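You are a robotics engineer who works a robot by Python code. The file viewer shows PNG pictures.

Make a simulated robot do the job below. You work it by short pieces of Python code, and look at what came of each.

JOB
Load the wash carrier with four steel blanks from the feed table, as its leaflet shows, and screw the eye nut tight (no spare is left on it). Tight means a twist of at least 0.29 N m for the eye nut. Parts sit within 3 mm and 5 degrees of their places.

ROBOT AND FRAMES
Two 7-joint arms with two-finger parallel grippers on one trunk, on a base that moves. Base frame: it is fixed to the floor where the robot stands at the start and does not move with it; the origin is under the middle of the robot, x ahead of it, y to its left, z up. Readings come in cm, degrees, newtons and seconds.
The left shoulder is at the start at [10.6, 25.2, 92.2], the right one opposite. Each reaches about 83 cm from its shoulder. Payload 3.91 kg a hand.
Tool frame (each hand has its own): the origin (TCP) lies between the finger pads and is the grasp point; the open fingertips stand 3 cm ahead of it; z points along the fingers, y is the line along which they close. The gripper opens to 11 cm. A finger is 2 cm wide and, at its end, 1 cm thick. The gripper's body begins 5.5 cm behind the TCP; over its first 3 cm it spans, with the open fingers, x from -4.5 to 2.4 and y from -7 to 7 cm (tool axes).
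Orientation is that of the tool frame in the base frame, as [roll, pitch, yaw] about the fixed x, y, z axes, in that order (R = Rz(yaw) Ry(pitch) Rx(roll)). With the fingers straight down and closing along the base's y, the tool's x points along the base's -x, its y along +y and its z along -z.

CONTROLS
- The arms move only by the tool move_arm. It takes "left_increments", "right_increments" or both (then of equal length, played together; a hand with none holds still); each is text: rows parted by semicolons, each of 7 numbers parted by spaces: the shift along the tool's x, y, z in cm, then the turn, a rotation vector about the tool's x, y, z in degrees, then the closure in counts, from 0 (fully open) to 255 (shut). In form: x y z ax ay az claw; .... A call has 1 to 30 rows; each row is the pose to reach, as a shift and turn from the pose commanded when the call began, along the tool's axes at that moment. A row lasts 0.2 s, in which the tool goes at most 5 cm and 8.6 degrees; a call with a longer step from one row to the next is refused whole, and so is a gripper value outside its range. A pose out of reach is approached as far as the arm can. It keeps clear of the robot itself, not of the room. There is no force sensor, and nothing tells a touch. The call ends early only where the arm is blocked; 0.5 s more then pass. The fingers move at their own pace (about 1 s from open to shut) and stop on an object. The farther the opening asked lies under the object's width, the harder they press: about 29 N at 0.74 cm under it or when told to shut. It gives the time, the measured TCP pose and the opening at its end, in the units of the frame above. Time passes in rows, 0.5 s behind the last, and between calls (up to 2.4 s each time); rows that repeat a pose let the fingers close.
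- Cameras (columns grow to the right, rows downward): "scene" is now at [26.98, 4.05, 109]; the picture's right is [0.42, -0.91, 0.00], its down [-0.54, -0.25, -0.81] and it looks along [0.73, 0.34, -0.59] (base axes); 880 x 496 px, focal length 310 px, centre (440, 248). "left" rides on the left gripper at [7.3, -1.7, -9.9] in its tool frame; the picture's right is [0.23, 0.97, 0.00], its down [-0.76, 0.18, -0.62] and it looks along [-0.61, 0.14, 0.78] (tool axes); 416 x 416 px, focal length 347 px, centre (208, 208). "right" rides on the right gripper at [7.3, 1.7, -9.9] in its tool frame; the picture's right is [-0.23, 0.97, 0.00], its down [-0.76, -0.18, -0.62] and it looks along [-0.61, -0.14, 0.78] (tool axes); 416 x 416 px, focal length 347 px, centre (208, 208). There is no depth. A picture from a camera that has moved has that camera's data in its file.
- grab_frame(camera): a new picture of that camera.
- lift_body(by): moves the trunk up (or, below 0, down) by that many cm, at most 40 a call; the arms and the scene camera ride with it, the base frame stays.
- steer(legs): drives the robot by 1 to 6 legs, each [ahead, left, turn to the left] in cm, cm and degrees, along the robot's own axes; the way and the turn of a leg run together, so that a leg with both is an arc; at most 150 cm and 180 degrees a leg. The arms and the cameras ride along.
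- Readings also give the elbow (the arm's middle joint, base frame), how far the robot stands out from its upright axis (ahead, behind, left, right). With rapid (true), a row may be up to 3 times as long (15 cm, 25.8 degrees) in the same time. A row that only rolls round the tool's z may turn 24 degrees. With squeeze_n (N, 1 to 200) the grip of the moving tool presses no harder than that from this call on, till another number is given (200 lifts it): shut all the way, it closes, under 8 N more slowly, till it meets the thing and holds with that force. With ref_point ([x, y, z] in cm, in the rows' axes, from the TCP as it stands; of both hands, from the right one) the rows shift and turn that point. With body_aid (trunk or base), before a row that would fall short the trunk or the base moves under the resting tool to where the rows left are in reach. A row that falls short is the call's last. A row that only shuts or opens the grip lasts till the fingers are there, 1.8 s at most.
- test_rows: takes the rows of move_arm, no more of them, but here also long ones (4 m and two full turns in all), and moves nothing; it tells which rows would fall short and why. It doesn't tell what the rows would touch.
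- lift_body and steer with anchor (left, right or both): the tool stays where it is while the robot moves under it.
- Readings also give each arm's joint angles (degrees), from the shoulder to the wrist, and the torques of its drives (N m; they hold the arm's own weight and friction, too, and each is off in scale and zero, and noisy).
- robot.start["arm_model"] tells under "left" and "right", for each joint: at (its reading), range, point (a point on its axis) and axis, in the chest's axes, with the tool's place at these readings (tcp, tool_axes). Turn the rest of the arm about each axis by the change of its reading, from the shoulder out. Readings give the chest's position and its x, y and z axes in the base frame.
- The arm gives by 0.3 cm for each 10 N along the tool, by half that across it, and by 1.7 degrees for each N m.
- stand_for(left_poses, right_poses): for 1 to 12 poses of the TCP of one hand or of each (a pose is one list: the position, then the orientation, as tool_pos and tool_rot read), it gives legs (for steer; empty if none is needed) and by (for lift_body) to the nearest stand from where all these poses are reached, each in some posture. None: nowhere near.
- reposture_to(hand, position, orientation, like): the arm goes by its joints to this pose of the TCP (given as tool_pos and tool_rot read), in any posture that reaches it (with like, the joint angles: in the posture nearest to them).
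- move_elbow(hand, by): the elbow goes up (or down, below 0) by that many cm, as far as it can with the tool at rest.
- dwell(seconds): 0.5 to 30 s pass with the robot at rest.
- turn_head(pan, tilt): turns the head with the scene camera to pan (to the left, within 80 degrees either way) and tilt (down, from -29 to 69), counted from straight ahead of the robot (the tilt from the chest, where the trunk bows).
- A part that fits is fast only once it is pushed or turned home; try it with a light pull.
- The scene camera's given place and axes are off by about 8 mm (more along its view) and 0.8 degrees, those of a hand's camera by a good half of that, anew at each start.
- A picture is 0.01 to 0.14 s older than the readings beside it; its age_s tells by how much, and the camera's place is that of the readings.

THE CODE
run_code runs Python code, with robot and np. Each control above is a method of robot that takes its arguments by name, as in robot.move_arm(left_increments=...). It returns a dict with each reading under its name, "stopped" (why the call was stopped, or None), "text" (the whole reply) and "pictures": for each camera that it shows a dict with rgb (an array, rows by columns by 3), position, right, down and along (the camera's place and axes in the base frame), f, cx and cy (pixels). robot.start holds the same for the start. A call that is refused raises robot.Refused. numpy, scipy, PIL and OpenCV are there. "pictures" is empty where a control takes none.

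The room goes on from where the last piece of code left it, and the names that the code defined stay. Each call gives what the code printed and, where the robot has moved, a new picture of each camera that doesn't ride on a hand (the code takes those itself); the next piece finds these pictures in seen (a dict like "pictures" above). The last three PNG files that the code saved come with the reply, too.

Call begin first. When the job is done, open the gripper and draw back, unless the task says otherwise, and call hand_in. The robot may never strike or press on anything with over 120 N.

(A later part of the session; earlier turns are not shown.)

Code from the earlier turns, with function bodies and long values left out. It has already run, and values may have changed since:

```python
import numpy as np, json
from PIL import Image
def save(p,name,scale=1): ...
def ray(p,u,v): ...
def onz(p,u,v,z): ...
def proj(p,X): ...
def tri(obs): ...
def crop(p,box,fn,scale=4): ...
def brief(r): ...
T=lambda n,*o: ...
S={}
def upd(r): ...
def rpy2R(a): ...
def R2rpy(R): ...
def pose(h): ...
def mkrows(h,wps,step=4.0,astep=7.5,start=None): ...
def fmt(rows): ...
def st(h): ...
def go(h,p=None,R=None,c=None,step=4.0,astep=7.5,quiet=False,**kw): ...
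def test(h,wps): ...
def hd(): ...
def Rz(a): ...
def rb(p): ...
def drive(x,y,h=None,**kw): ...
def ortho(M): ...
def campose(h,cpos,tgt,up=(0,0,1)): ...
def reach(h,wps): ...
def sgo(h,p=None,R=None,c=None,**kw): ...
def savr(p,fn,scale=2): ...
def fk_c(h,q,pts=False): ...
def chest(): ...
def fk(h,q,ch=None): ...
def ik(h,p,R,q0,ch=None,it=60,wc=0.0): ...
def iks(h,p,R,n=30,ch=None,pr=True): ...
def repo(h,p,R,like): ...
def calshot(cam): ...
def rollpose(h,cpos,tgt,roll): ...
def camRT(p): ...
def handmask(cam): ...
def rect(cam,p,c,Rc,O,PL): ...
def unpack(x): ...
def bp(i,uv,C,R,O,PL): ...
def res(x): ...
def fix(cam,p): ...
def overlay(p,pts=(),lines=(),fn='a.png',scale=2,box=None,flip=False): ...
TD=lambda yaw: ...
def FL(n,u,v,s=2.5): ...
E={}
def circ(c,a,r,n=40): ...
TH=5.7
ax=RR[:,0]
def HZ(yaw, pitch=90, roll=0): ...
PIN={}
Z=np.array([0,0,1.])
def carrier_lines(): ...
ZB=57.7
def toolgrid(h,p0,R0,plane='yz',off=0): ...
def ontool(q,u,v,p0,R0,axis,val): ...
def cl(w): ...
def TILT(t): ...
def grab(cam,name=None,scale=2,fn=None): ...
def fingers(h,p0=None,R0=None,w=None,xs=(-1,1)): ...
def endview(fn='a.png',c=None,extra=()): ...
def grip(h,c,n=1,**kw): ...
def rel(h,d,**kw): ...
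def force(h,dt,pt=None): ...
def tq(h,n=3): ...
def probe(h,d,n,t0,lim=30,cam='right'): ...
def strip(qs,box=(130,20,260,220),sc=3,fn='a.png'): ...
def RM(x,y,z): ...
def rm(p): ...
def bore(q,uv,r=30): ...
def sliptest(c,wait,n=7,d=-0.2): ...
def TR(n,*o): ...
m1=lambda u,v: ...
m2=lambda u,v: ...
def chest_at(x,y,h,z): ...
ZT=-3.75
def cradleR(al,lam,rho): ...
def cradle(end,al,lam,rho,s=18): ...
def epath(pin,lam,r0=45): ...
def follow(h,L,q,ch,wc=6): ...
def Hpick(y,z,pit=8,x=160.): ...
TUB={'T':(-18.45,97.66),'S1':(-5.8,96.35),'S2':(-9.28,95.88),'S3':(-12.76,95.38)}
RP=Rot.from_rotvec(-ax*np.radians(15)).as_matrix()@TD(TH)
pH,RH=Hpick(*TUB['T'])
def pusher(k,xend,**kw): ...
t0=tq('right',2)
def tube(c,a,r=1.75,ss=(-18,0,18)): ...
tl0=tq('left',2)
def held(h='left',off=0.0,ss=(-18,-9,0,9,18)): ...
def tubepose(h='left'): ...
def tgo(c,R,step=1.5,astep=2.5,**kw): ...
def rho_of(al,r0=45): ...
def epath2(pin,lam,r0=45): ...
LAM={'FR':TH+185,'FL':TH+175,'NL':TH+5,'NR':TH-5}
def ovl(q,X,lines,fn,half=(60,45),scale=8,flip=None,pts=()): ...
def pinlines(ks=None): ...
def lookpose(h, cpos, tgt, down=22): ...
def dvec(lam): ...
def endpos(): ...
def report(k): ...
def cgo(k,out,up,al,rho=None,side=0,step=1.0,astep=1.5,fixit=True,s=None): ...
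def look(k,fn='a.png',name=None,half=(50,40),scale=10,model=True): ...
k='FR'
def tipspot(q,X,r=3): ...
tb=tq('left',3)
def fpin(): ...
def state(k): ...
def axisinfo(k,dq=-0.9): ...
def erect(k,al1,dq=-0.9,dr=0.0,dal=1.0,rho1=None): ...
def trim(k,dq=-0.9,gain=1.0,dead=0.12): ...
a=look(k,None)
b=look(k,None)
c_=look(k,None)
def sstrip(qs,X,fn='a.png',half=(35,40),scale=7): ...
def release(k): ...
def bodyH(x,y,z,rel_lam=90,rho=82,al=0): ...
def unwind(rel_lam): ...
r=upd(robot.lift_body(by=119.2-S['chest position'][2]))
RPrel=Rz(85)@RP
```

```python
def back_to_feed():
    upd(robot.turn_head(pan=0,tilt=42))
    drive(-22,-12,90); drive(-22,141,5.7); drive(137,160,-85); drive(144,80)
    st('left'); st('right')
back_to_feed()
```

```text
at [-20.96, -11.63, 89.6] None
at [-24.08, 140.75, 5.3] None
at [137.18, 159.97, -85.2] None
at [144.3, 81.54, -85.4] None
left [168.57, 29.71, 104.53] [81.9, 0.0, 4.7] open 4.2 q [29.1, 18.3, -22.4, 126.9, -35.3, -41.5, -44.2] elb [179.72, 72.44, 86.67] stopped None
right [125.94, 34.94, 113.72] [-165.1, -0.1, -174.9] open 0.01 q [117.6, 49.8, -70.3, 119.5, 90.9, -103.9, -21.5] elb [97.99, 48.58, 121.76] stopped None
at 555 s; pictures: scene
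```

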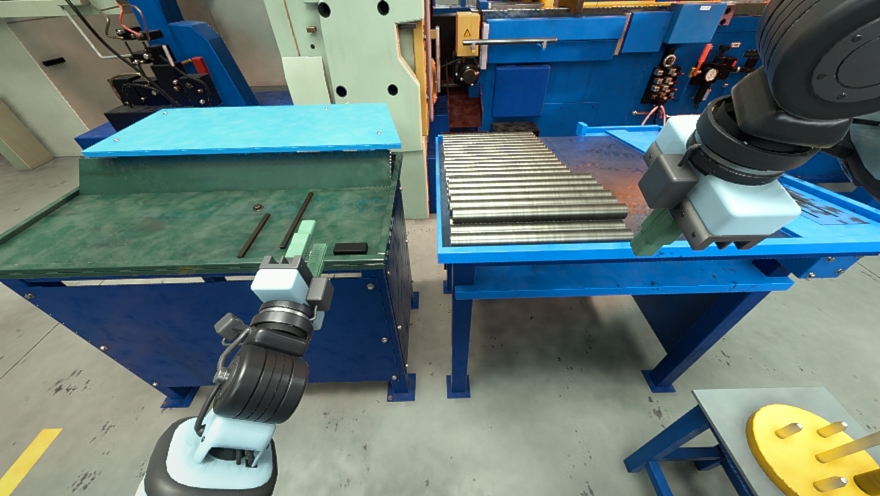

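```python
def pick_setup(k):
    global pH,RH
    y,z=TUB[k]
    drive(144-0.1*(y+18.45),54+(y+18.45)*0.9,-85)
    pH,RH=Hpick(y,z-0.08)
    sgo('left',pH-RH[:,2]*11+Z*5,RH,c=cl(5.0),quiet=True); sgo('left',pH-RH[:,2]*11,RH)
    sgo('right',RM(107,y,z+8)-2.65*RP[:,2],RP,c=255,quiet=True)
    sgo('right',RM(107,y,z)-2.65*RP[:,2],RP,step=2)
    ls=[]
    for kk in ('S1','S2','S3','S4'): ls+=[circ(E[kk]-0.15*ax,ax,1.75)]
    a=grab('right'); overlay(a,lines=ls,fn='a.png',scale=2,flip=True)
pick_setup('S1')
```

```text
at [142.95, 65.25, -85.0] None
left [159.11, 17.41, 95.22] [81.9, 0.0, 5.9] open 5.09 q [14.5, 2.2, -26.6, 117.7, -70.6, -28.6, -27.5] elb [168.1, 63.87, 84.95] stopped None
right [106.98, 5.59, 98.9] [-164.6, 0.0, -174.7] open 0.01 q [100.6, 61.9, -76.3, 91.9, 77.4, -80.5, -60.8] elb [91.54, 37.53, 115.5] stopped None
at 563 s; pictures: scene, a.png
```

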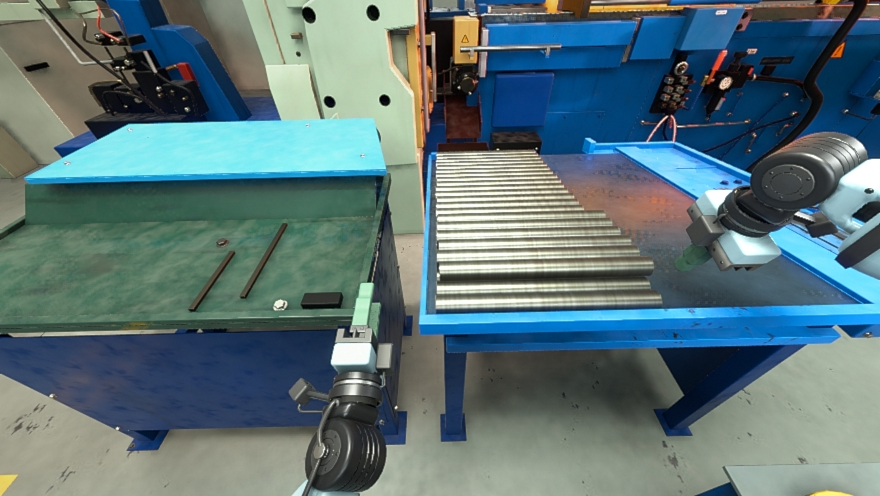

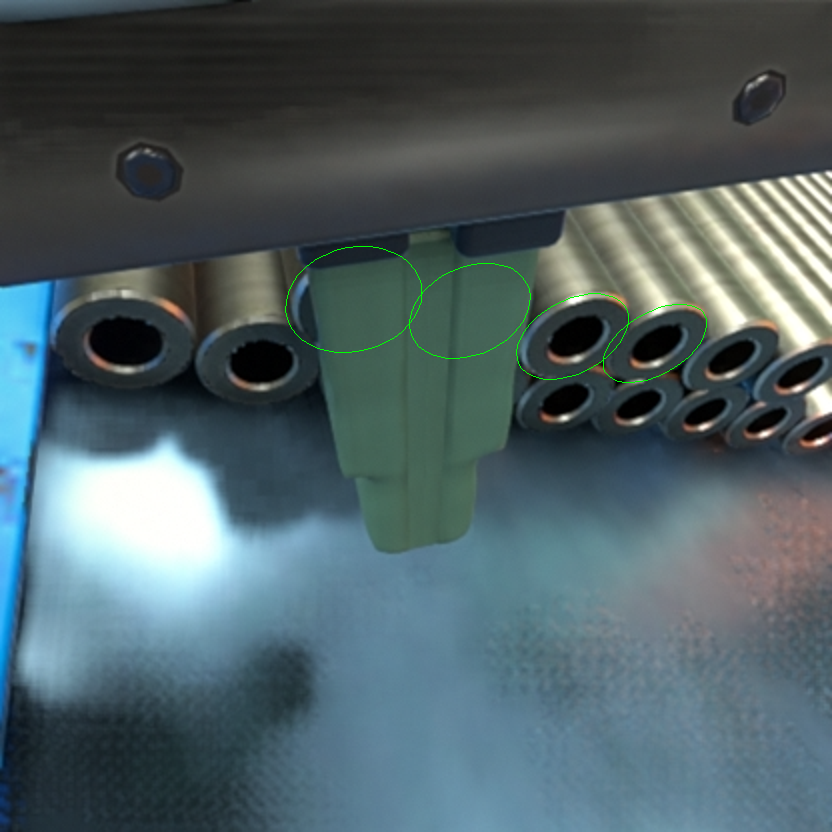

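```python
upd(robot.move_elbow(hand='left',by=4)); st('left')
def pick_push(k):
    global t0
    t0=tq('right',2)
    pusher(k,114.5,step=0.6,quiet=True); f=force('right',np.array(S['right_joint torques'])-t0); print(f.round(1))
    if np.linalg.norm(f)>14: raise Exception('pusher force')
    pusher(k,127.5,step=0.8)
    q=grab('left'); overlay(q,lines=tube(RM(145.5,TUB[k][0],TUB[k][1]-0.08),ax,ss=(18,12,4)),fn='a.png',scale=2)
pick_push('S1')
```

```text
left [159.04, 17.4, 95.17] [81.9, 0.0, 6.0] open 5.09 q [36.0, 26.8, -54.8, 117.8, -65.3, -61.0, -9.5] elb [181.66, 54.36, 88.86] stopped None
[-2.5 -0.1 -0.6]
right [126.3, 7.55, 99.1] [-165.1, -0.1, -174.0] open 0.01 q [103.1, 41.5, -79.0, 98.9, 71.9, -87.6, -34.8] elb [100.88, 29.59, 114.55] stopped None
at 572 s; pictures: scene, a.png
```

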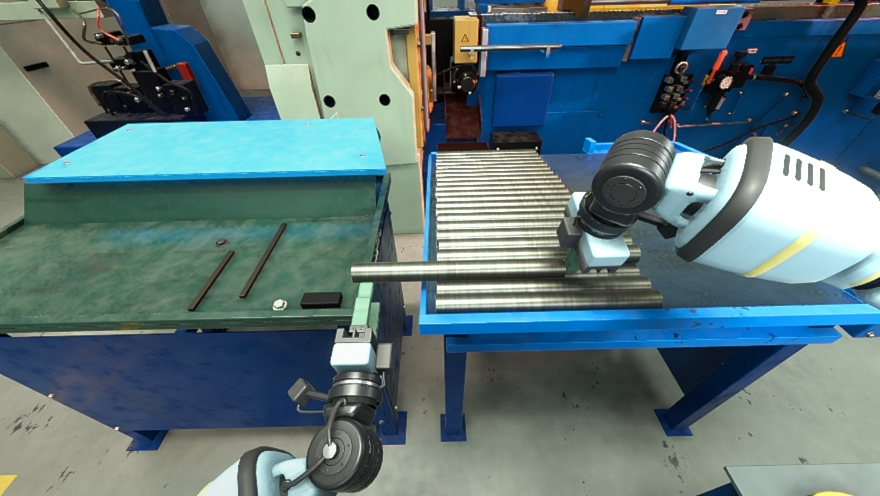

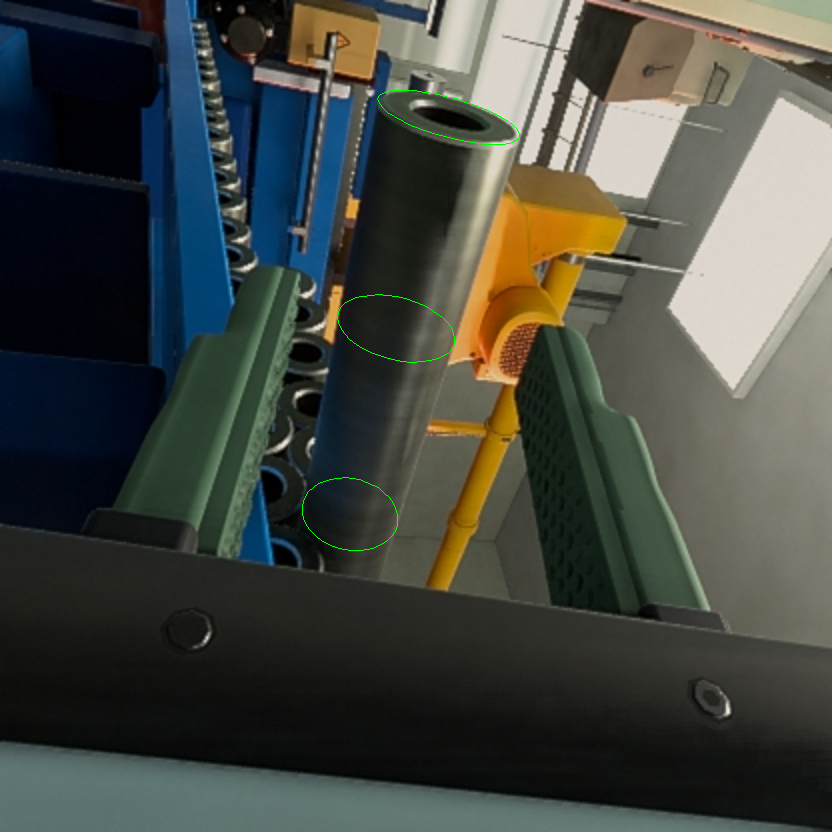

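```python
def pick_take(k):
    global tl0
    sgo('left',pH-RH[:,2]*4,RH,step=1.5,quiet=True)
    sgo('left',pH-RH[:,2]*0.15,RH,step=0.8)
    tl0=tq('left',2)
    grip('left',cl(3.75))
    rel('left',Z*0.6,step=0.3,quiet=True)
    f=force('left',tq('left',1)-tl0); print(f.round(1))
    if f[2]>-3 or np.linalg.norm(f)>25: raise Exception('finger does not bear')
    pusher(k,135,step=0.7,quiet=True)
    grip('left',cl(3.55)); rel('left',Z*0.4,step=0.3,quiet=True)
    pusher(k,140,step=0.6,quiet=True); print(force('left',tq('left',1)-tl0).round(1))
    grip('left',255,2)
    xh=rm(pose('left')[0])[0]
    pusher(k,xh-18+0.25,step=0.4,quiet=True)
    upd(robot.dwell(seconds=0.5))
    se=rm(pose('left')[0])[0]-rm(pose('right')[0]+2.65*RP[:,2])[0]-1; print('end from fingers',se)
    rel('right',-ax*2.5,step=1,quiet=True); rel('right',-ax*6+Z*8,quiet=True)
    rel('left',Z*2.5,step=0.4); print(force('left',tq('left',2)-tl0).round(1))
    q=grab('scene'); ovl(q,tubepose()[0],held(off=18-se),'a.png',half=(140,50),scale=5)
    return se
SE=pick_take('S1')
```

```text
left [160.15, 6.59, 96.64] [81.9, 0.0, 5.9] open 5.09 q [48.3, 21.4, -50.6, 101.1, -57.7, -52.3, -7.6] elb [179.87, 47.3, 90.79] stopped None
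left [160.13, 6.62, 96.68] [82.5, 0.0, 5.8] open 3.84 q [48.4, 21.4, -50.5, 101.4, -56.7, -52.5, -8.5] elb [179.7, 47.31, 90.62] stopped None
[ 1.6 -0.  -5.5]
left [160.16, 6.54, 97.01] [81.7, 0.0, 5.6] open 3.74 q [48.4, 21.5, -50.3, 101.6, -57.3, -52.1, -8.1] elb [179.35, 47.45, 90.65] stopped None
[  6.1  -2.9 -14.2]
left [160.3, 6.5, 97.0] [81.5, -0.6, 5.6] open 3.49 q [48.4, 21.8, -50.3, 101.9, -57.4, -52.1, -8.5] elb [179.6, 47.51, 90.51] stopped None
end from fingers 18.047777360733477
left [160.16, 6.53, 100.11] [82.2, -0.2, 5.6] open 3.5 q [50.8, 22.3, -50.1, 105.6, -51.0, -54.5, -14.0] elb [180.16, 46.23, 91.52] stopped None
[  0.8  -3.2 -16.1]
at 594 s; pictures: scene, a.png
```

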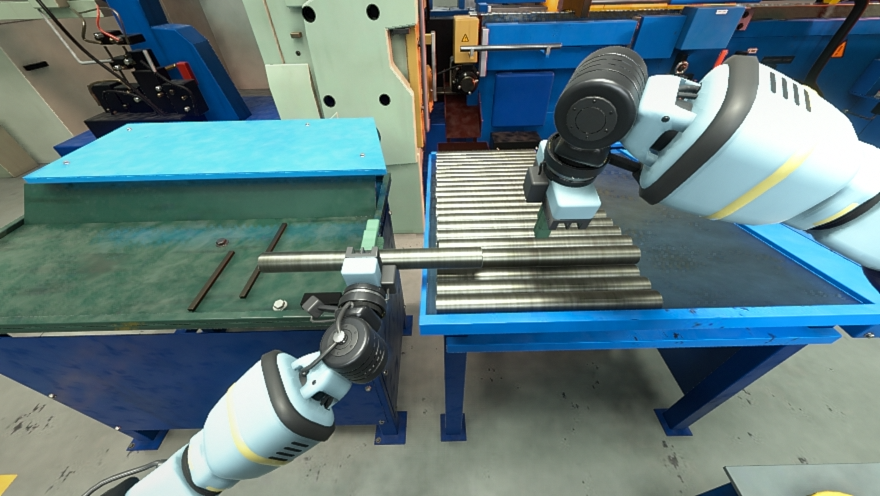

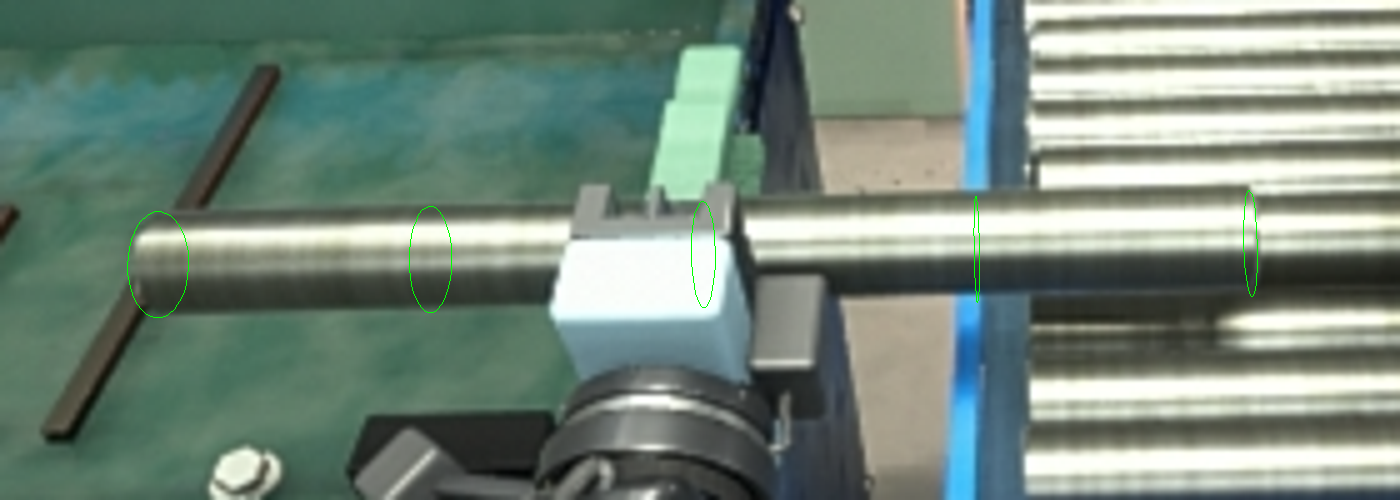

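```python
SE=18.25
def pick_leave():
    rel('left',Z*(105.5-pose('left')[0][2]),step=0.8,quiet=True)
    sgo('right',rb([46,-20,114]),RP,quiet=True)
    drive(142,86)
    c,R=tubepose(); tgo(c,cradleR(0,TH,45),quiet=True)
    grip('left',cl(3.7)); upd(robot.dwell(seconds=0.5)); grip('left',255,2)
pick_leave()
upd(robot.turn_head(pan=10,tilt=38))
drive(135,158,-174.3); drive(-25,143,-88); drive(-19,-8,15)
st('left'); st('right')
q=grab('scene'); ovl(q,tubepose()[0],held(off=18-SE),'a.png',half=(140,50),scale=5);
```

```text
at [141.75, 85.8, -85.2] None
left [159.1, 28.63, 107.39] [44.4, 0.0, 5.4] open 4.06 q [55.9, 20.9, -54.3, 91.7, -101.6, -59.1, 25.6] elb [178.64, 64.76, 92.72] stopped None
left [159.12, 28.7, 107.2] [44.4, -0.2, 5.8] open 3.49 q [55.8, 20.8, -54.2, 91.8, -101.6, -59.1, 25.0] elb [178.64, 64.76, 92.72] stopped None
at [134.71, 158.46, -174.8] None
at [-24.97, 144.07, -87.9] None
at [-18.48, -8.79, 14.5] None
left [34.95, 17.27, 106.47] [42.7, -0.3, 105.0] open 3.49 q [55.7, 20.7, -55.4, 89.7, -104.5, -61.4, 27.8] elb [-3.6, 31.08, 92.64] stopped None
right [30.63, -16.65, 113.93] [-165.0, 0.2, -74.8] open 0.01 q [118.6, 45.6, -72.0, 116.7, 90.3, -103.0, -20.5] elb [21.82, -46.81, 121.86] stopped None
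at 639 s; pictures: scene, a.png
```

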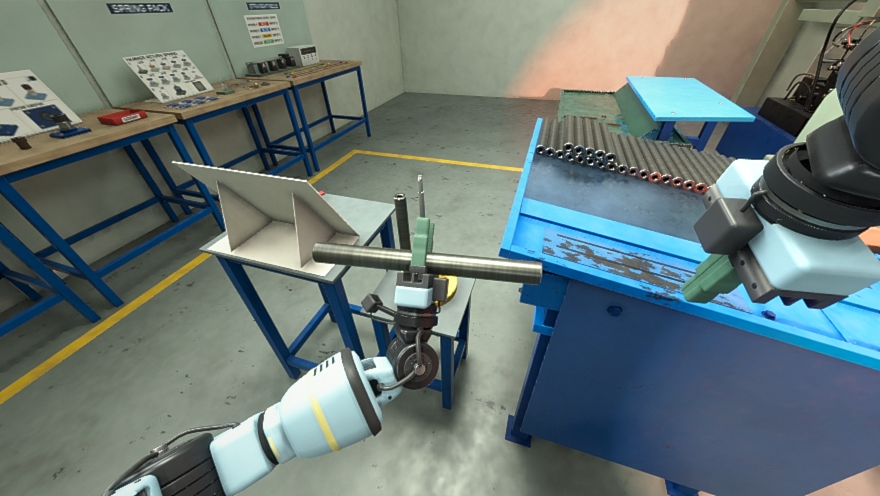

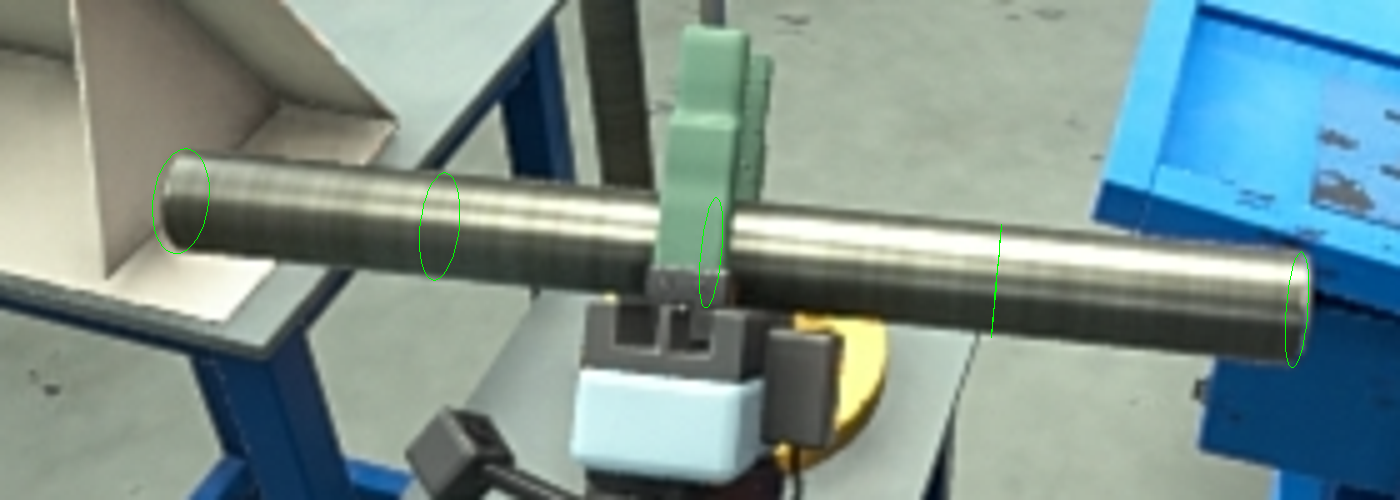

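```python
SE=18.4; k='FL'
def place_prep(rel_lam):
    h=hd()
    tgo(rb([48,30,104]),cradleR(0,h+130,45),quiet=True)
    tgo(rb([41,36,104]),cradleR(0,h+rel_lam,45),quiet=True)
    r=upd(robot.lift_body(by=-10)); assert not r['stopped']
    sgo('right',rb([45,-20,106]),HZ(hd()+25,35),quiet=True)
    r=upd(robot.lift_body(by=100.6-S['chest position'][2])); assert not r['stopped']
    sgo('right',rb([47,-12,110]),HZ(hd()+25,55),quiet=True)
    upd(robot.move_elbow(hand='right',by=110-S['right_elbow'][2]))
    st('left'); st('right')
place_prep(160.7)
upd(robot.turn_head(pan=22,tilt=45))
drive(-8,-15,20); drive(8,-17)
st('left'); st('right'); report(k)
q=grab('scene'); print([(kk,(onz(q,*tipspot(q,PIN[kk]),PIN[kk][2])-PIN[kk])[:2].round(2).tolist()) for kk in ('FL','NL')])
```

```text
left [12.54, 38.84, 87.88] [45.0, -0.4, 175.3] open 3.49 q [29.6, 12.3, -7.1, 118.4, -120.2, -71.4, -10.5] elb [-18.77, 24.13, 66.57] stopped None
right [30.11, -8.58, 110.03] [-179.9, 55.1, -140.4] open 0.01 q [147.0, 46.0, -67.0, 129.1, 77.3, -82.6, 61.9] elb [24.01, -47.03, 109.85] stopped None
at [-8.12, -15.42, 19.8] None
at [7.98, -16.71, 19.9] None
left [34.32, 33.53, 87.6] [44.2, -0.7, -179.3] open 3.49 q [29.4, 12.6, -7.4, 117.4, -121.2, -72.2, -9.5] elb [4.67, 16.01, 67.1] stopped None
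right [56.24, -11.8, 110.08] [-180.0, 55.2, -134.7] open 0.01 q [146.9, 45.9, -66.9, 129.1, 77.3, -82.7, 61.9] elb [53.74, -50.6, 109.81] stopped None
end: out 13.77 side 0.46 up 20.92 | alpha 0.7 az 0.0 sidetilt 0.0 | elb [4.67, 16.01, 67.1] q [29.4, 12.6, -7.4, 117.4, -121.2, -72.2, -9.5] open 3.49
[('FL', [-0.03, -0.1]), ('NL', [0.12, 0.01])]
at 660 s; pictures: scene
```

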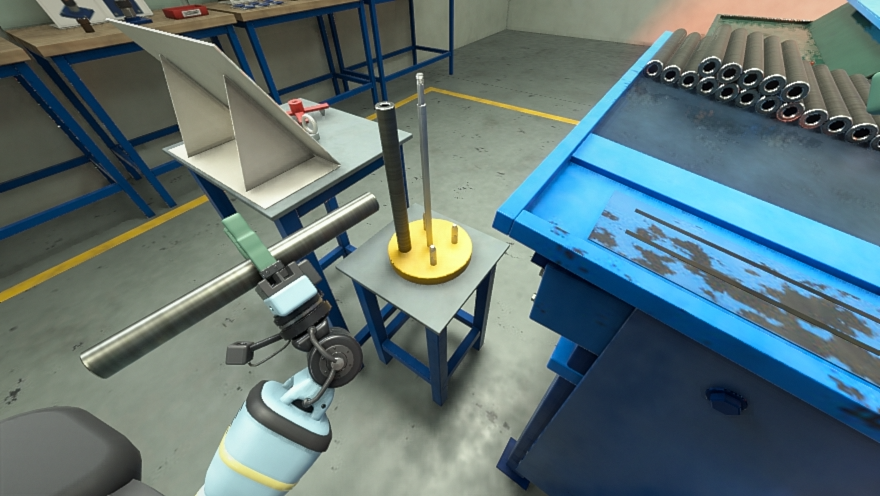

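```python
def approach(k):
    global tb
    cgo(k,10,16,4,step=1.5); cgo(k,6,7,8,step=1.5); cgo(k,1.8,-0.55,15)
    look(k,'a.png')
    tb=tq('left',3)
    cgo(k,0.75,-0.55,15,step=0.3,fixit=False); f=fpin(); print(f)
    for i in range(4):
        if f[0]>7: break
        rel('left',-dvec(LAM[k])*0.3,step=0.15,quiet=True); report(k); f=fpin(); print(f)
    look(k,'b.png')
approach(k)
```

```text
end: out 10.01 side -0.07 up 16.21 | alpha 4.0 az 0.2 sidetilt 0.2 | elb [7.03, 16.24, 66.85] q [33.7, 11.5, -9.4, 106.5, -122.7, -74.0, -6.8] open 3.49
end: out 6.00 side -0.17 up 6.82 | alpha 8.3 az -0.1 sidetilt -0.1 | elb [10.34, 16.05, 66.88] q [39.2, 9.6, -12.8, 86.4, -125.9, -80.9, 1.1] open 3.49
end: out 1.79 side -0.07 up -0.55 | alpha 15.0 az -0.3 sidetilt -0.3 | elb [15.32, 16.05, 67.4] q [47.2, 7.0, -15.3, 67.4, -127.1, -83.5, 4.1] open 3.49
end: out 0.72 side -0.09 up -0.42 | alpha 15.1 az 0.3 sidetilt 0.3 | elb [16.53, 15.81, 67.89] q [49.4, 6.1, -15.5, 64.5, -127.4, -84.3, 4.3] open 3.49
[ 0.8  0.4 -0.1]
end: out 0.64 side -0.07 up -0.67 | alpha 15.5 az 0.1 sidetilt 0.1 | elb [16.77, 16.01, 68.25] q [49.5, 6.1, -15.6, 64.2, -127.3, -84.0, 4.2] open 3.49
[5.9 0.1 0.6]
end: out 0.50 side -0.02 up -0.79 | alpha 15.8 az -0.2 sidetilt -0.2 | elb [16.49, 16.01, 68.05] q [49.5, 6.3, -15.7, 64.3, -127.2, -83.5, 4.0] open 3.49
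[12.6 -0.3  2.7]
at 673 s; pictures: scene, a.png, b.png
```

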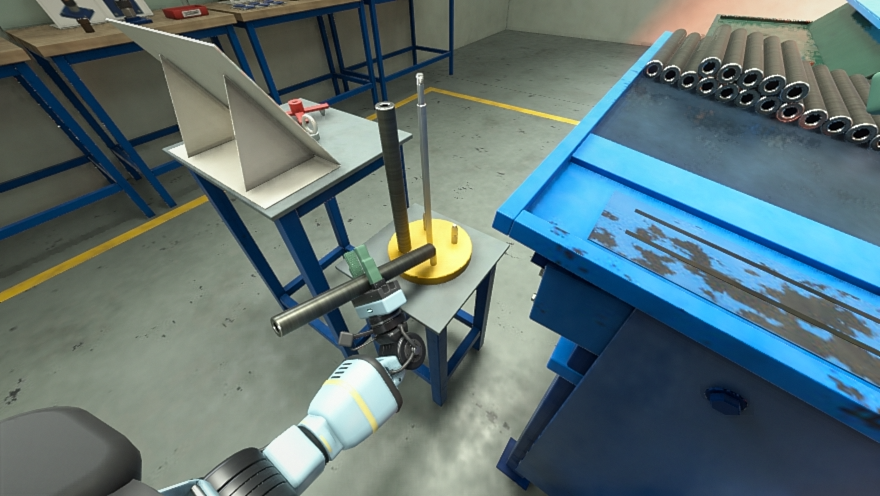

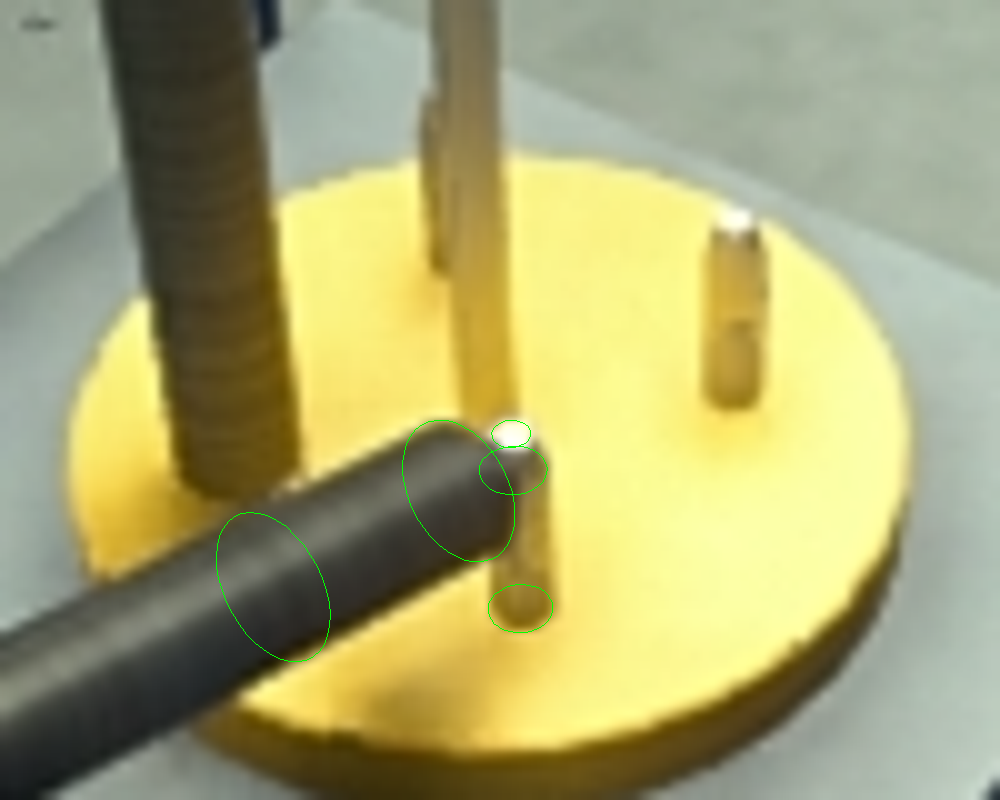

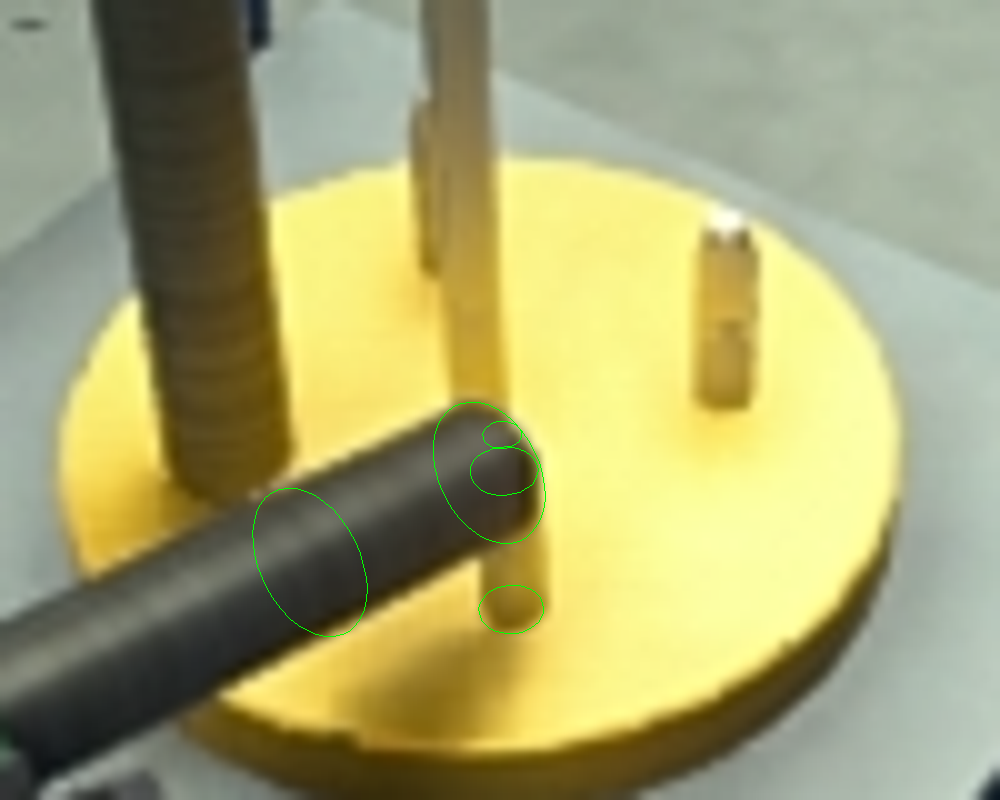

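```python
def erect1(k):
    erect(k,30); a=look(k,None)
    erect(k,44); trim(k); b=look(k,None)
    erect(k,58); trim(k,gain=0.8); c=look(k,None)
    erect(k,72); trim(k,-1.2); d=look(k,None)
    sstrip([a,b,c,d],PIN[k]+Z*2,half=(30,35),scale=7)
erect1(k)
```

```text
alpha 29.7 rho 32.7 sidetilt -0.2 radius 18.76 axis off Q: perp -0.12 side -0.10 elb [14.18, 19.75, 68.47] q [47.4, 13.8, -18.9, 74.7, -130.9, -69.3, -7.4] 3.49
alpha 43.1 rho 21.6 sidetilt -0.1 radius 18.96 axis off Q: perp 0.33 side -0.24 elb [12.81, 22.73, 69.57] q [47.7, 19.9, -19.4, 83.6, -131.9, -50.2, -14.6] 3.49
alpha 42.9 rho 21.8 sidetilt 0.0 radius 18.97 axis off Q: perp 0.15 side 0.06 elb [12.69, 22.73, 69.16] q [47.3, 19.9, -19.6, 83.6, -132.1, -50.8, -14.5] 3.49
alpha 57.8 rho 10.0 sidetilt 0.1 radius 18.97 axis off Q: perp 0.20 side -0.07 elb [12.92, 26.92, 71.14] q [51.6, 27.1, -21.8, 89.1, -129.1, -29.5, -17.8] 3.49
alpha 57.8 rho 10.0 sidetilt 0.2 radius 19.04 axis off Q: perp 0.30 side -0.01 elb [13.09, 26.87, 71.36] q [51.5, 27.1, -21.8, 89.1, -129.2, -29.6, -17.9] 3.49
alpha 72.2 rho -0.3 sidetilt 0.1 radius 18.96 axis off Q: perp 0.16 side -0.11 elb [15.44, 31.19, 75.09] q [61.0, 33.6, -27.9, 88.7, -125.6, -11.2, -15.0] 3.49
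alpha 71.9 rho -0.3 sidetilt 0.3 radius 19.40 axis off Q: perp 0.12 side -0.01 elb [15.16, 30.72, 74.74] q [60.5, 33.6, -27.6, 89.1, -125.7, -11.3, -15.4] 3.49
at 689 s; pictures: scene, a.png
```

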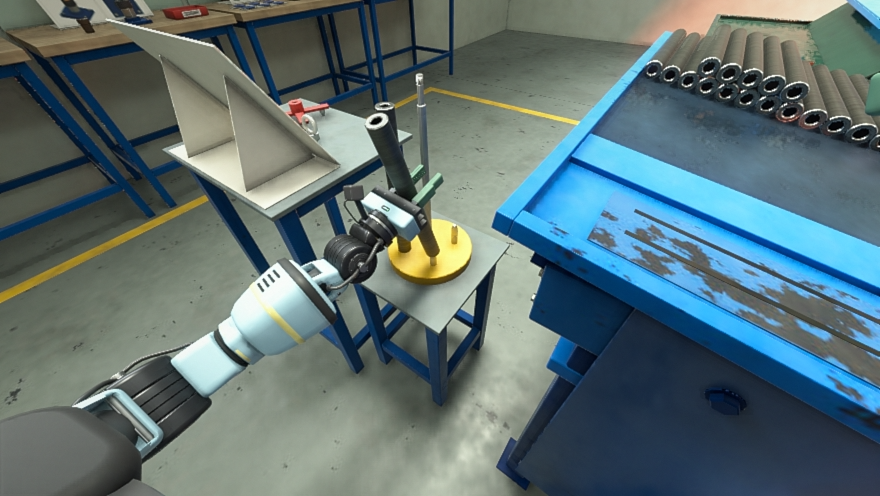

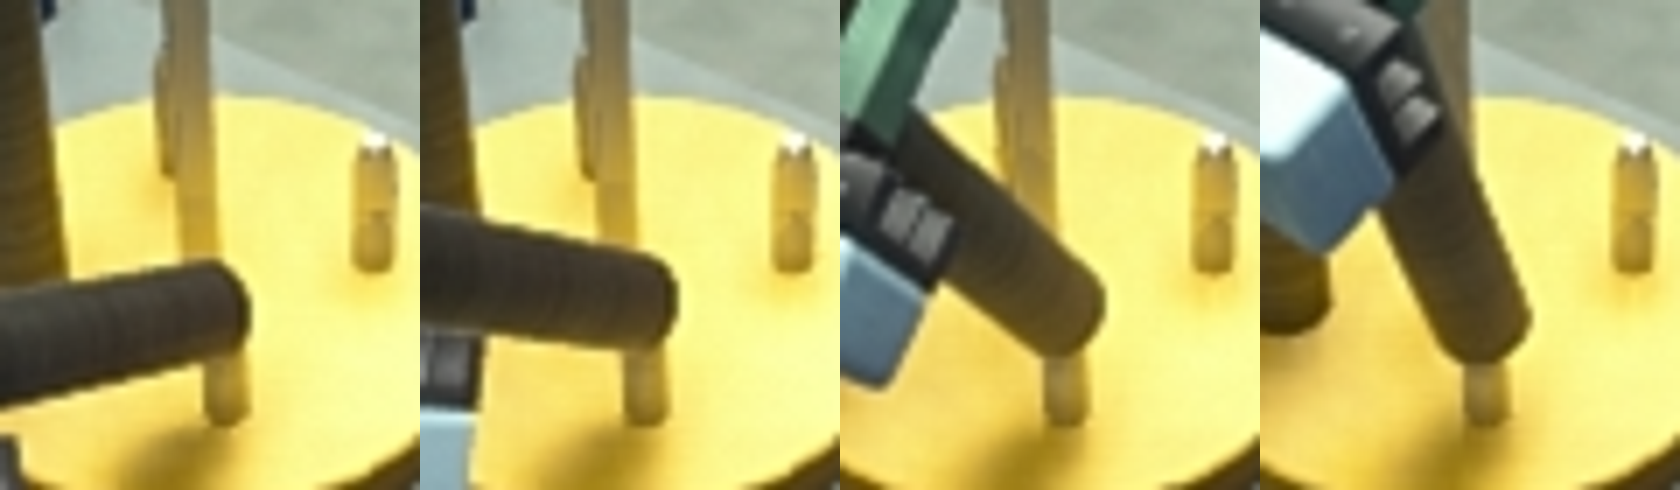

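```python
def erect2(k):
    erect(k,81,dq=-1.6,dal=0.6,rho1=0); trim(k,-1.8); a=look(k,None)
    erect(k,86,dq=-1.8,dal=0.2,rho1=0); b=look(k,None)
    erect(k,89.5,dq=-2.0,dal=0.2,rho1=0); trim(k,-2.0,gain=0.7); c=look(k,None)
    sstrip([a,b,c],PIN[k]+Z*2,'b.png')
erect2(k)
q=release(k)
```

```text
alpha 81.3 rho -0.0 sidetilt 0.3 radius 19.70 axis off Q: perp 0.24 side -0.06 elb [18.36, 28.13, 74.02] q [62.9, 25.7, -19.3, 87.3, -127.1, 6.8, -20.6] 3.49
alpha 80.9 rho 0.1 sidetilt 0.6 radius 20.05 axis off Q: perp 0.23 side 0.03 elb [18.4, 28.23, 73.99] q [62.6, 25.9, -19.2, 87.8, -127.1, 6.7, -20.7] 3.5
alpha 86.0 rho -0.3 sidetilt 0.4 radius 20.03 axis off Q: perp 0.15 side -0.07 elb [20.26, 27.04, 73.91] q [65.1, 22.7, -16.7, 85.5, -129.8, 14.7, -20.6] 3.5
alpha 89.9 rho 0.1 sidetilt 0.2 radius 20.22 axis off Q: perp -0.21 side 0.17 elb [21.38, 26.52, 74.21] q [67.1, 21.0, -15.9, 84.4, -136.0, 20.0, -15.6] 3.5
alpha 89.9 rho -0.1 sidetilt 0.0 radius 20.28 axis off Q: perp -0.09 side -0.09 elb [21.26, 26.75, 74.22] q [67.5, 21.3, -16.3, 83.8, -135.2, 19.8, -15.8] 3.5
left [70.28, 31.83, 82.09] [130.4, -89.5, 50.2] open 4.21 q [67.7, 20.8, -16.0, 83.6, -135.7, 20.5, -15.5] elb [21.63, 26.37, 74.29] stopped None
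left [58.33, 31.52, 82.04] [124.6, -89.6, 56.2] open 4.21 q [47.3, 26.7, -4.3, 109.0, -137.3, 26.9, -10.7] elb [11.12, 26.61, 70.81] stopped None
at 708 s; pictures: scene, b.png, a.png
```

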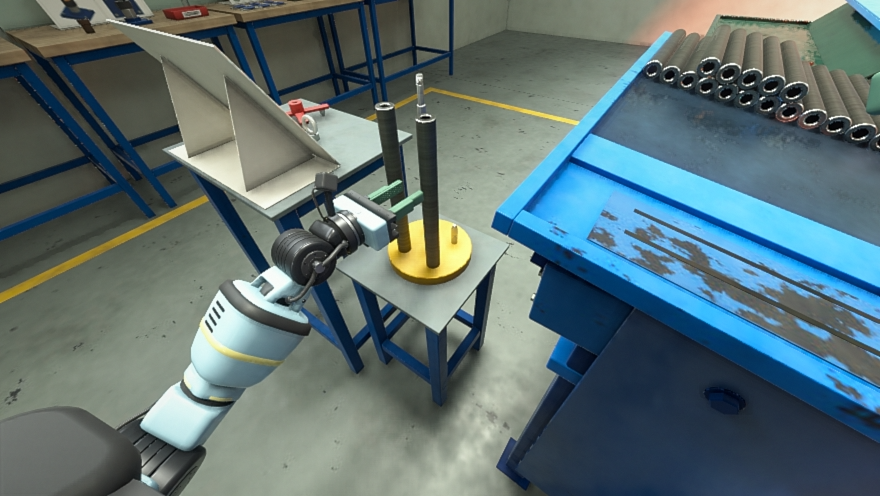

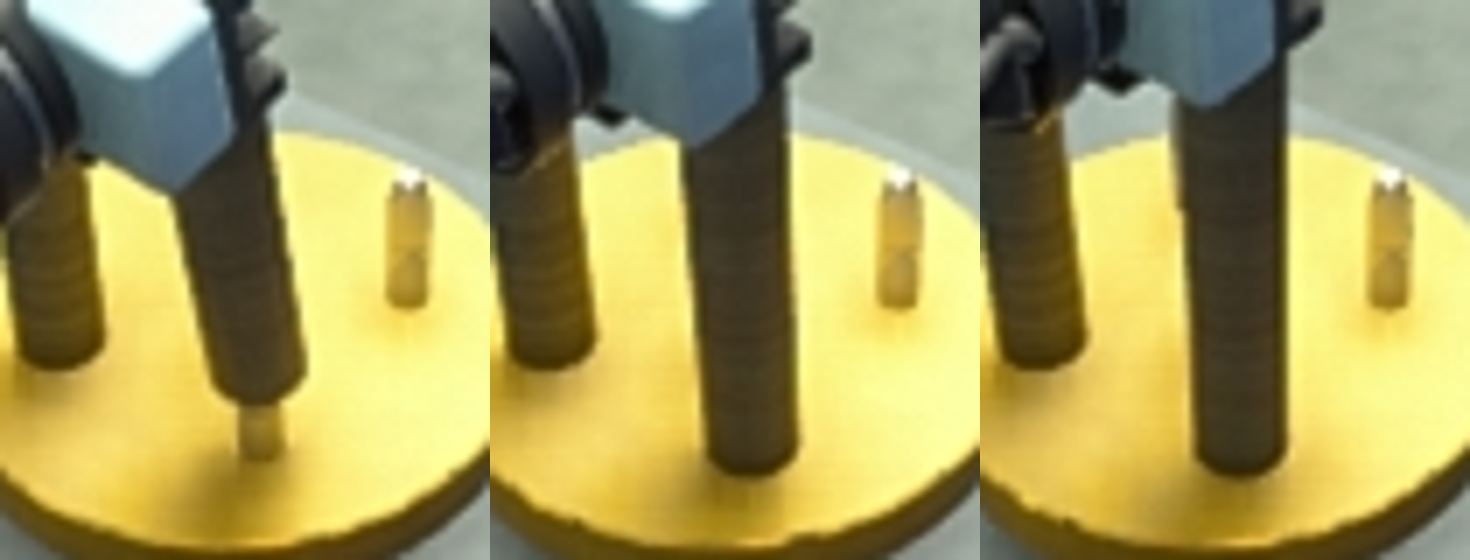

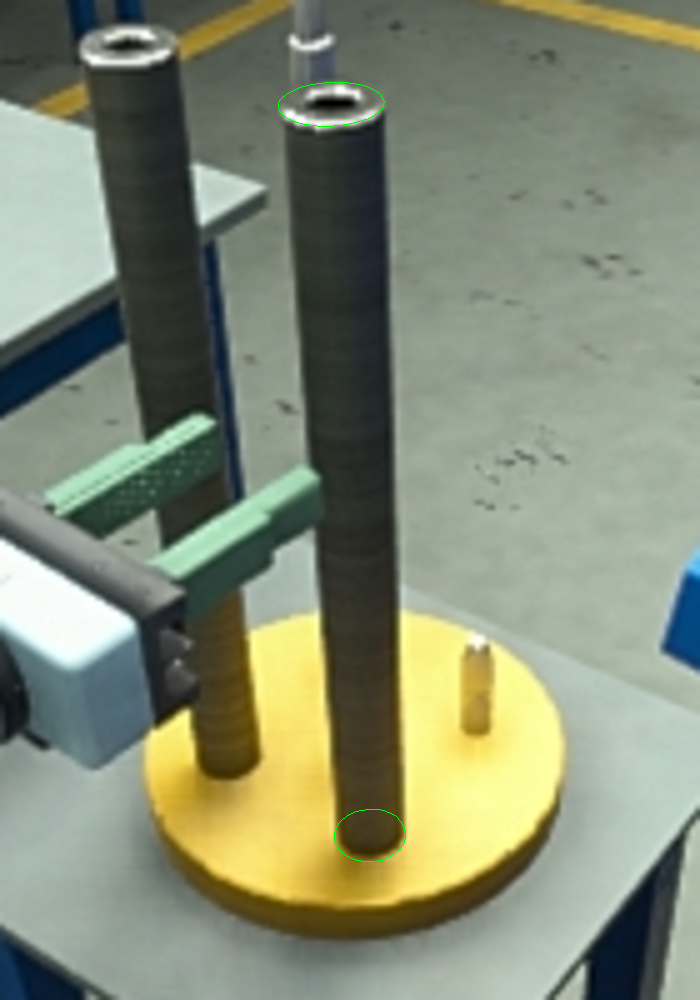

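```python
def to_travel(rel_lam):
    unwind(rel_lam)
    r=upd(robot.lift_body(by=119.2-S['chest position'][2])); assert not r['stopped']
    sgo('left',*bodyH(48,28,104,130,55),quiet=True); sgo('left',*bodyH(50,20,104,90,82),quiet=True)
    sgo('right',rb([45,-22,114]),Rz(hd())@RPrel,c=255,quiet=True)
    upd(robot.move_elbow(hand='left',by=92-S['left_elbow'][2])); st('left')
drive(-19,-14)
to_travel(161)
back_to_feed()
pick_setup('S2')
```

```text
at [-19.09, -14.11, 19.8] None
left [11.16, 33.52, 88.47] [45.0, 0.5, -179.3] open 4.21 q [34.5, -2.1, -4.7, 113.0, -133.1, -64.4, -5.2] elb [-17.11, 11.93, 66.13] stopped None
left [24.33, 22.86, 104.59] [82.1, -0.3, 109.7] open 4.21 q [40.8, 34.6, -38.7, 126.6, -40.5, -54.4, -23.4] elb [-18.36, 31.53, 91.71] stopped None
at [-22.08, -12.23, 90.4] None
at [-20.92, 140.16, 5.1] None
at [137.0, 159.1, -85.7] None
at [144.08, 81.39, -85.4] None
left [167.88, 29.08, 104.55] [82.1, -0.3, 4.2] open 4.21 q [40.7, 34.5, -38.6, 126.7, -40.4, -54.3, -23.5] elb [188.03, 67.83, 91.86] stopped None
right [125.56, 34.11, 113.91] [-165.1, 0.1, -175.0] open 0.01 q [118.1, 49.3, -70.4, 118.2, 90.9, -104.0, -22.4] elb [97.94, 48.4, 121.61] stopped None
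at [143.03, 61.47, -85.0] None
left [159.18, 13.81, 94.84] [82.0, 0.1, 6.0] open 5.06 q [31.1, 22.4, -48.4, 116.9, -67.3, -54.8, -12.2] elb [179.59, 52.77, 86.84] stopped None
right [107.26, 2.07, 98.42] [-164.9, -0.1, -174.4] open 0.01 q [99.9, 61.8, -74.9, 91.9, 77.1, -81.1, -61.3] elb [92.0, 34.0, 114.54] stopped None
at 768 s; pictures: scene, a.png
```

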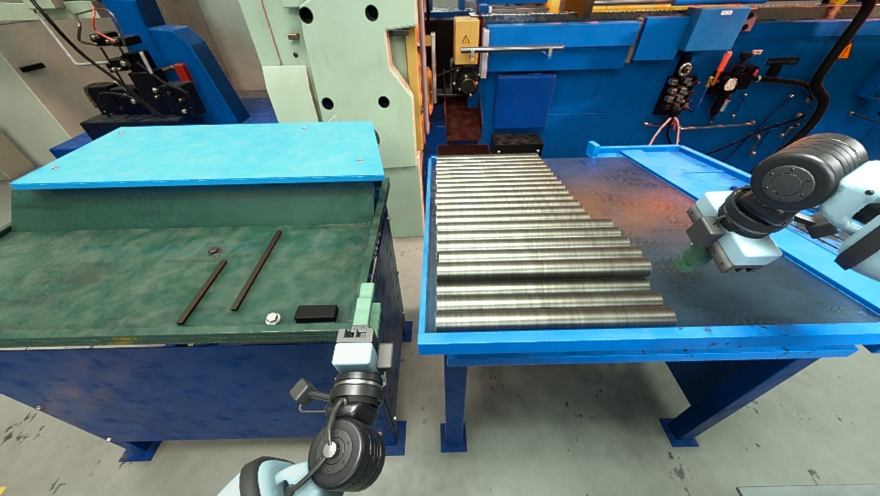

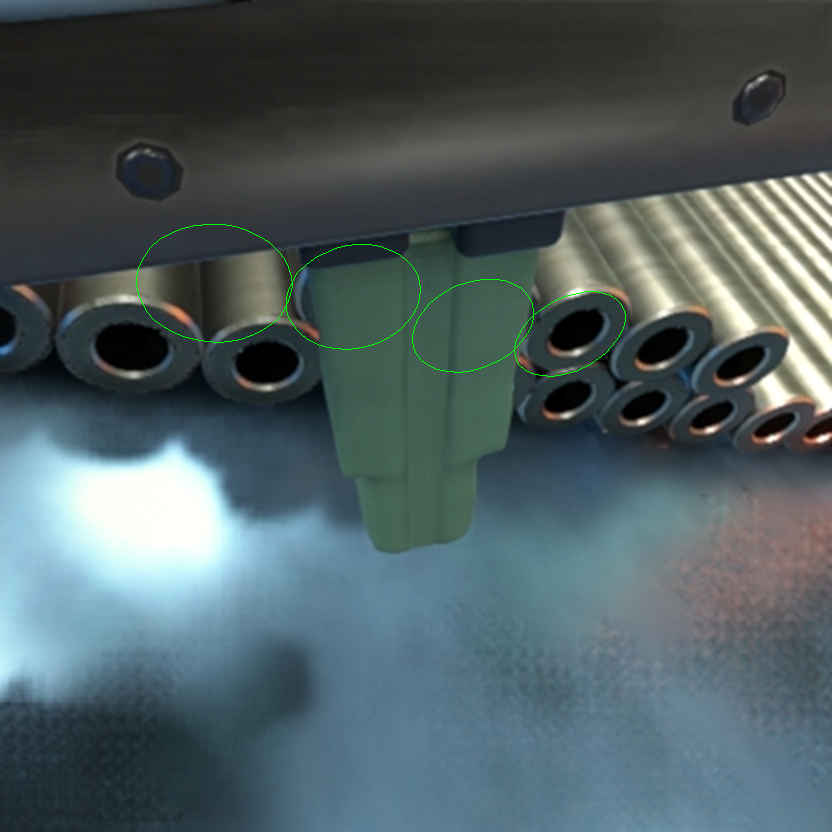

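```python
TUB['S2']=(-9.4,95.88)
pick_push('S2')
```

```text
[-2.6  0.  -0.4]
right [126.8, 3.99, 98.42] [-164.9, -0.1, -174.4] open 0.01 q [102.5, 41.6, -78.4, 99.2, 71.0, -87.7, -34.6] elb [101.0, 26.29, 114.09] stopped None
at 775 s; pictures: scene, a.png
```

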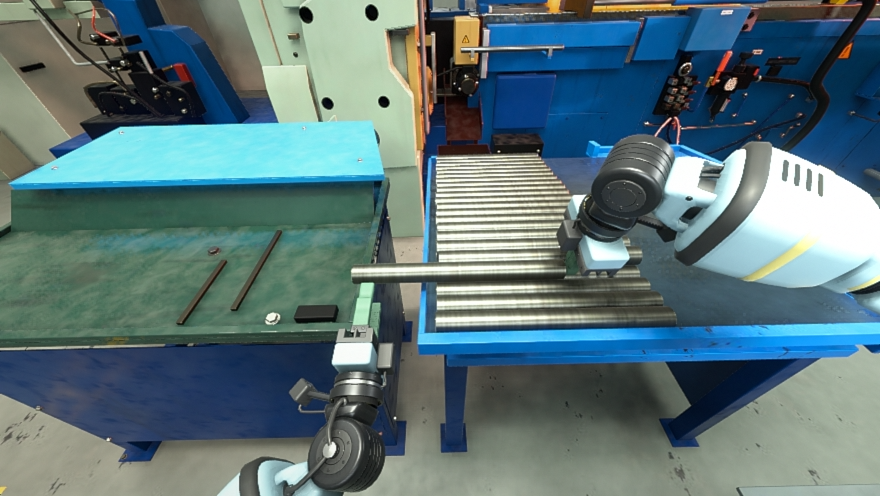

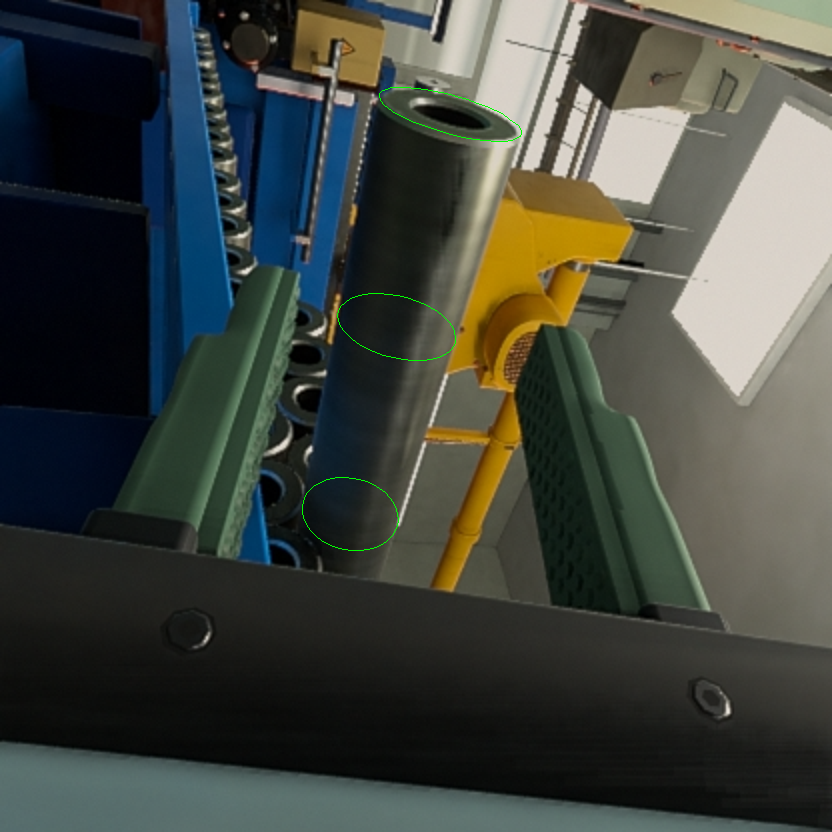

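```python
SE=pick_take('S2')
assert abs(SE-18)<0.8 and abs(S['left_opening']-3.5)<0.1
pick_leave()
q=grab('scene'); ovl(q,tubepose()[0],held(off=18-SE),'b.png',half=(140,50),scale=5);
```

```text
left [160.58, 3.15, 96.18] [81.9, 0.1, 5.6] open 5.06 q [44.2, 18.2, -44.3, 100.9, -59.6, -46.9, -10.7] elb [178.28, 45.74, 89.08] stopped None
left [160.72, 3.19, 96.29] [82.0, 0.1, 5.6] open 3.78 q [44.2, 18.2, -44.3, 101.0, -59.5, -47.0, -10.9] elb [178.28, 45.74, 89.08] stopped None
[ 0.2 -1.4 -7.2]
left [160.7, 3.04, 96.62] [81.6, -0.1, 5.4] open 3.82 q [44.9, 18.8, -45.0, 101.3, -59.3, -47.4, -10.7] elb [178.42, 45.22, 89.29] stopped None
[  5.5  -2.2 -14.7]
left [160.95, 3.14, 96.74] [81.3, -0.5, 5.5] open 3.49 q [44.8, 19.0, -44.8, 101.5, -59.6, -47.4, -11.0] elb [178.69, 45.19, 89.27] stopped None
end from fingers 18.034828631816282
left [160.67, 3.04, 99.77] [82.2, -0.3, 5.7] open 3.49 q [47.2, 19.0, -44.1, 105.7, -52.0, -50.1, -18.6] elb [178.78, 44.44, 89.59] stopped None
[  1.4  -2.1 -16.1]
at [142.07, 86.55, -85.0] None
left [159.62, 28.8, 107.08] [43.9, -0.3, 5.4] open 3.94 q [53.2, 19.1, -49.8, 91.6, -105.9, -55.6, 27.1] elb [178.09, 65.99, 91.67] stopped None
left [159.65, 28.8, 107.11] [44.4, -0.3, 5.4] open 3.51 q [53.1, 19.1, -49.6, 91.8, -105.6, -55.3, 26.8] elb [177.82, 65.7, 91.34] stopped None
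at 808 s; pictures: scene, a.png, b.png
```

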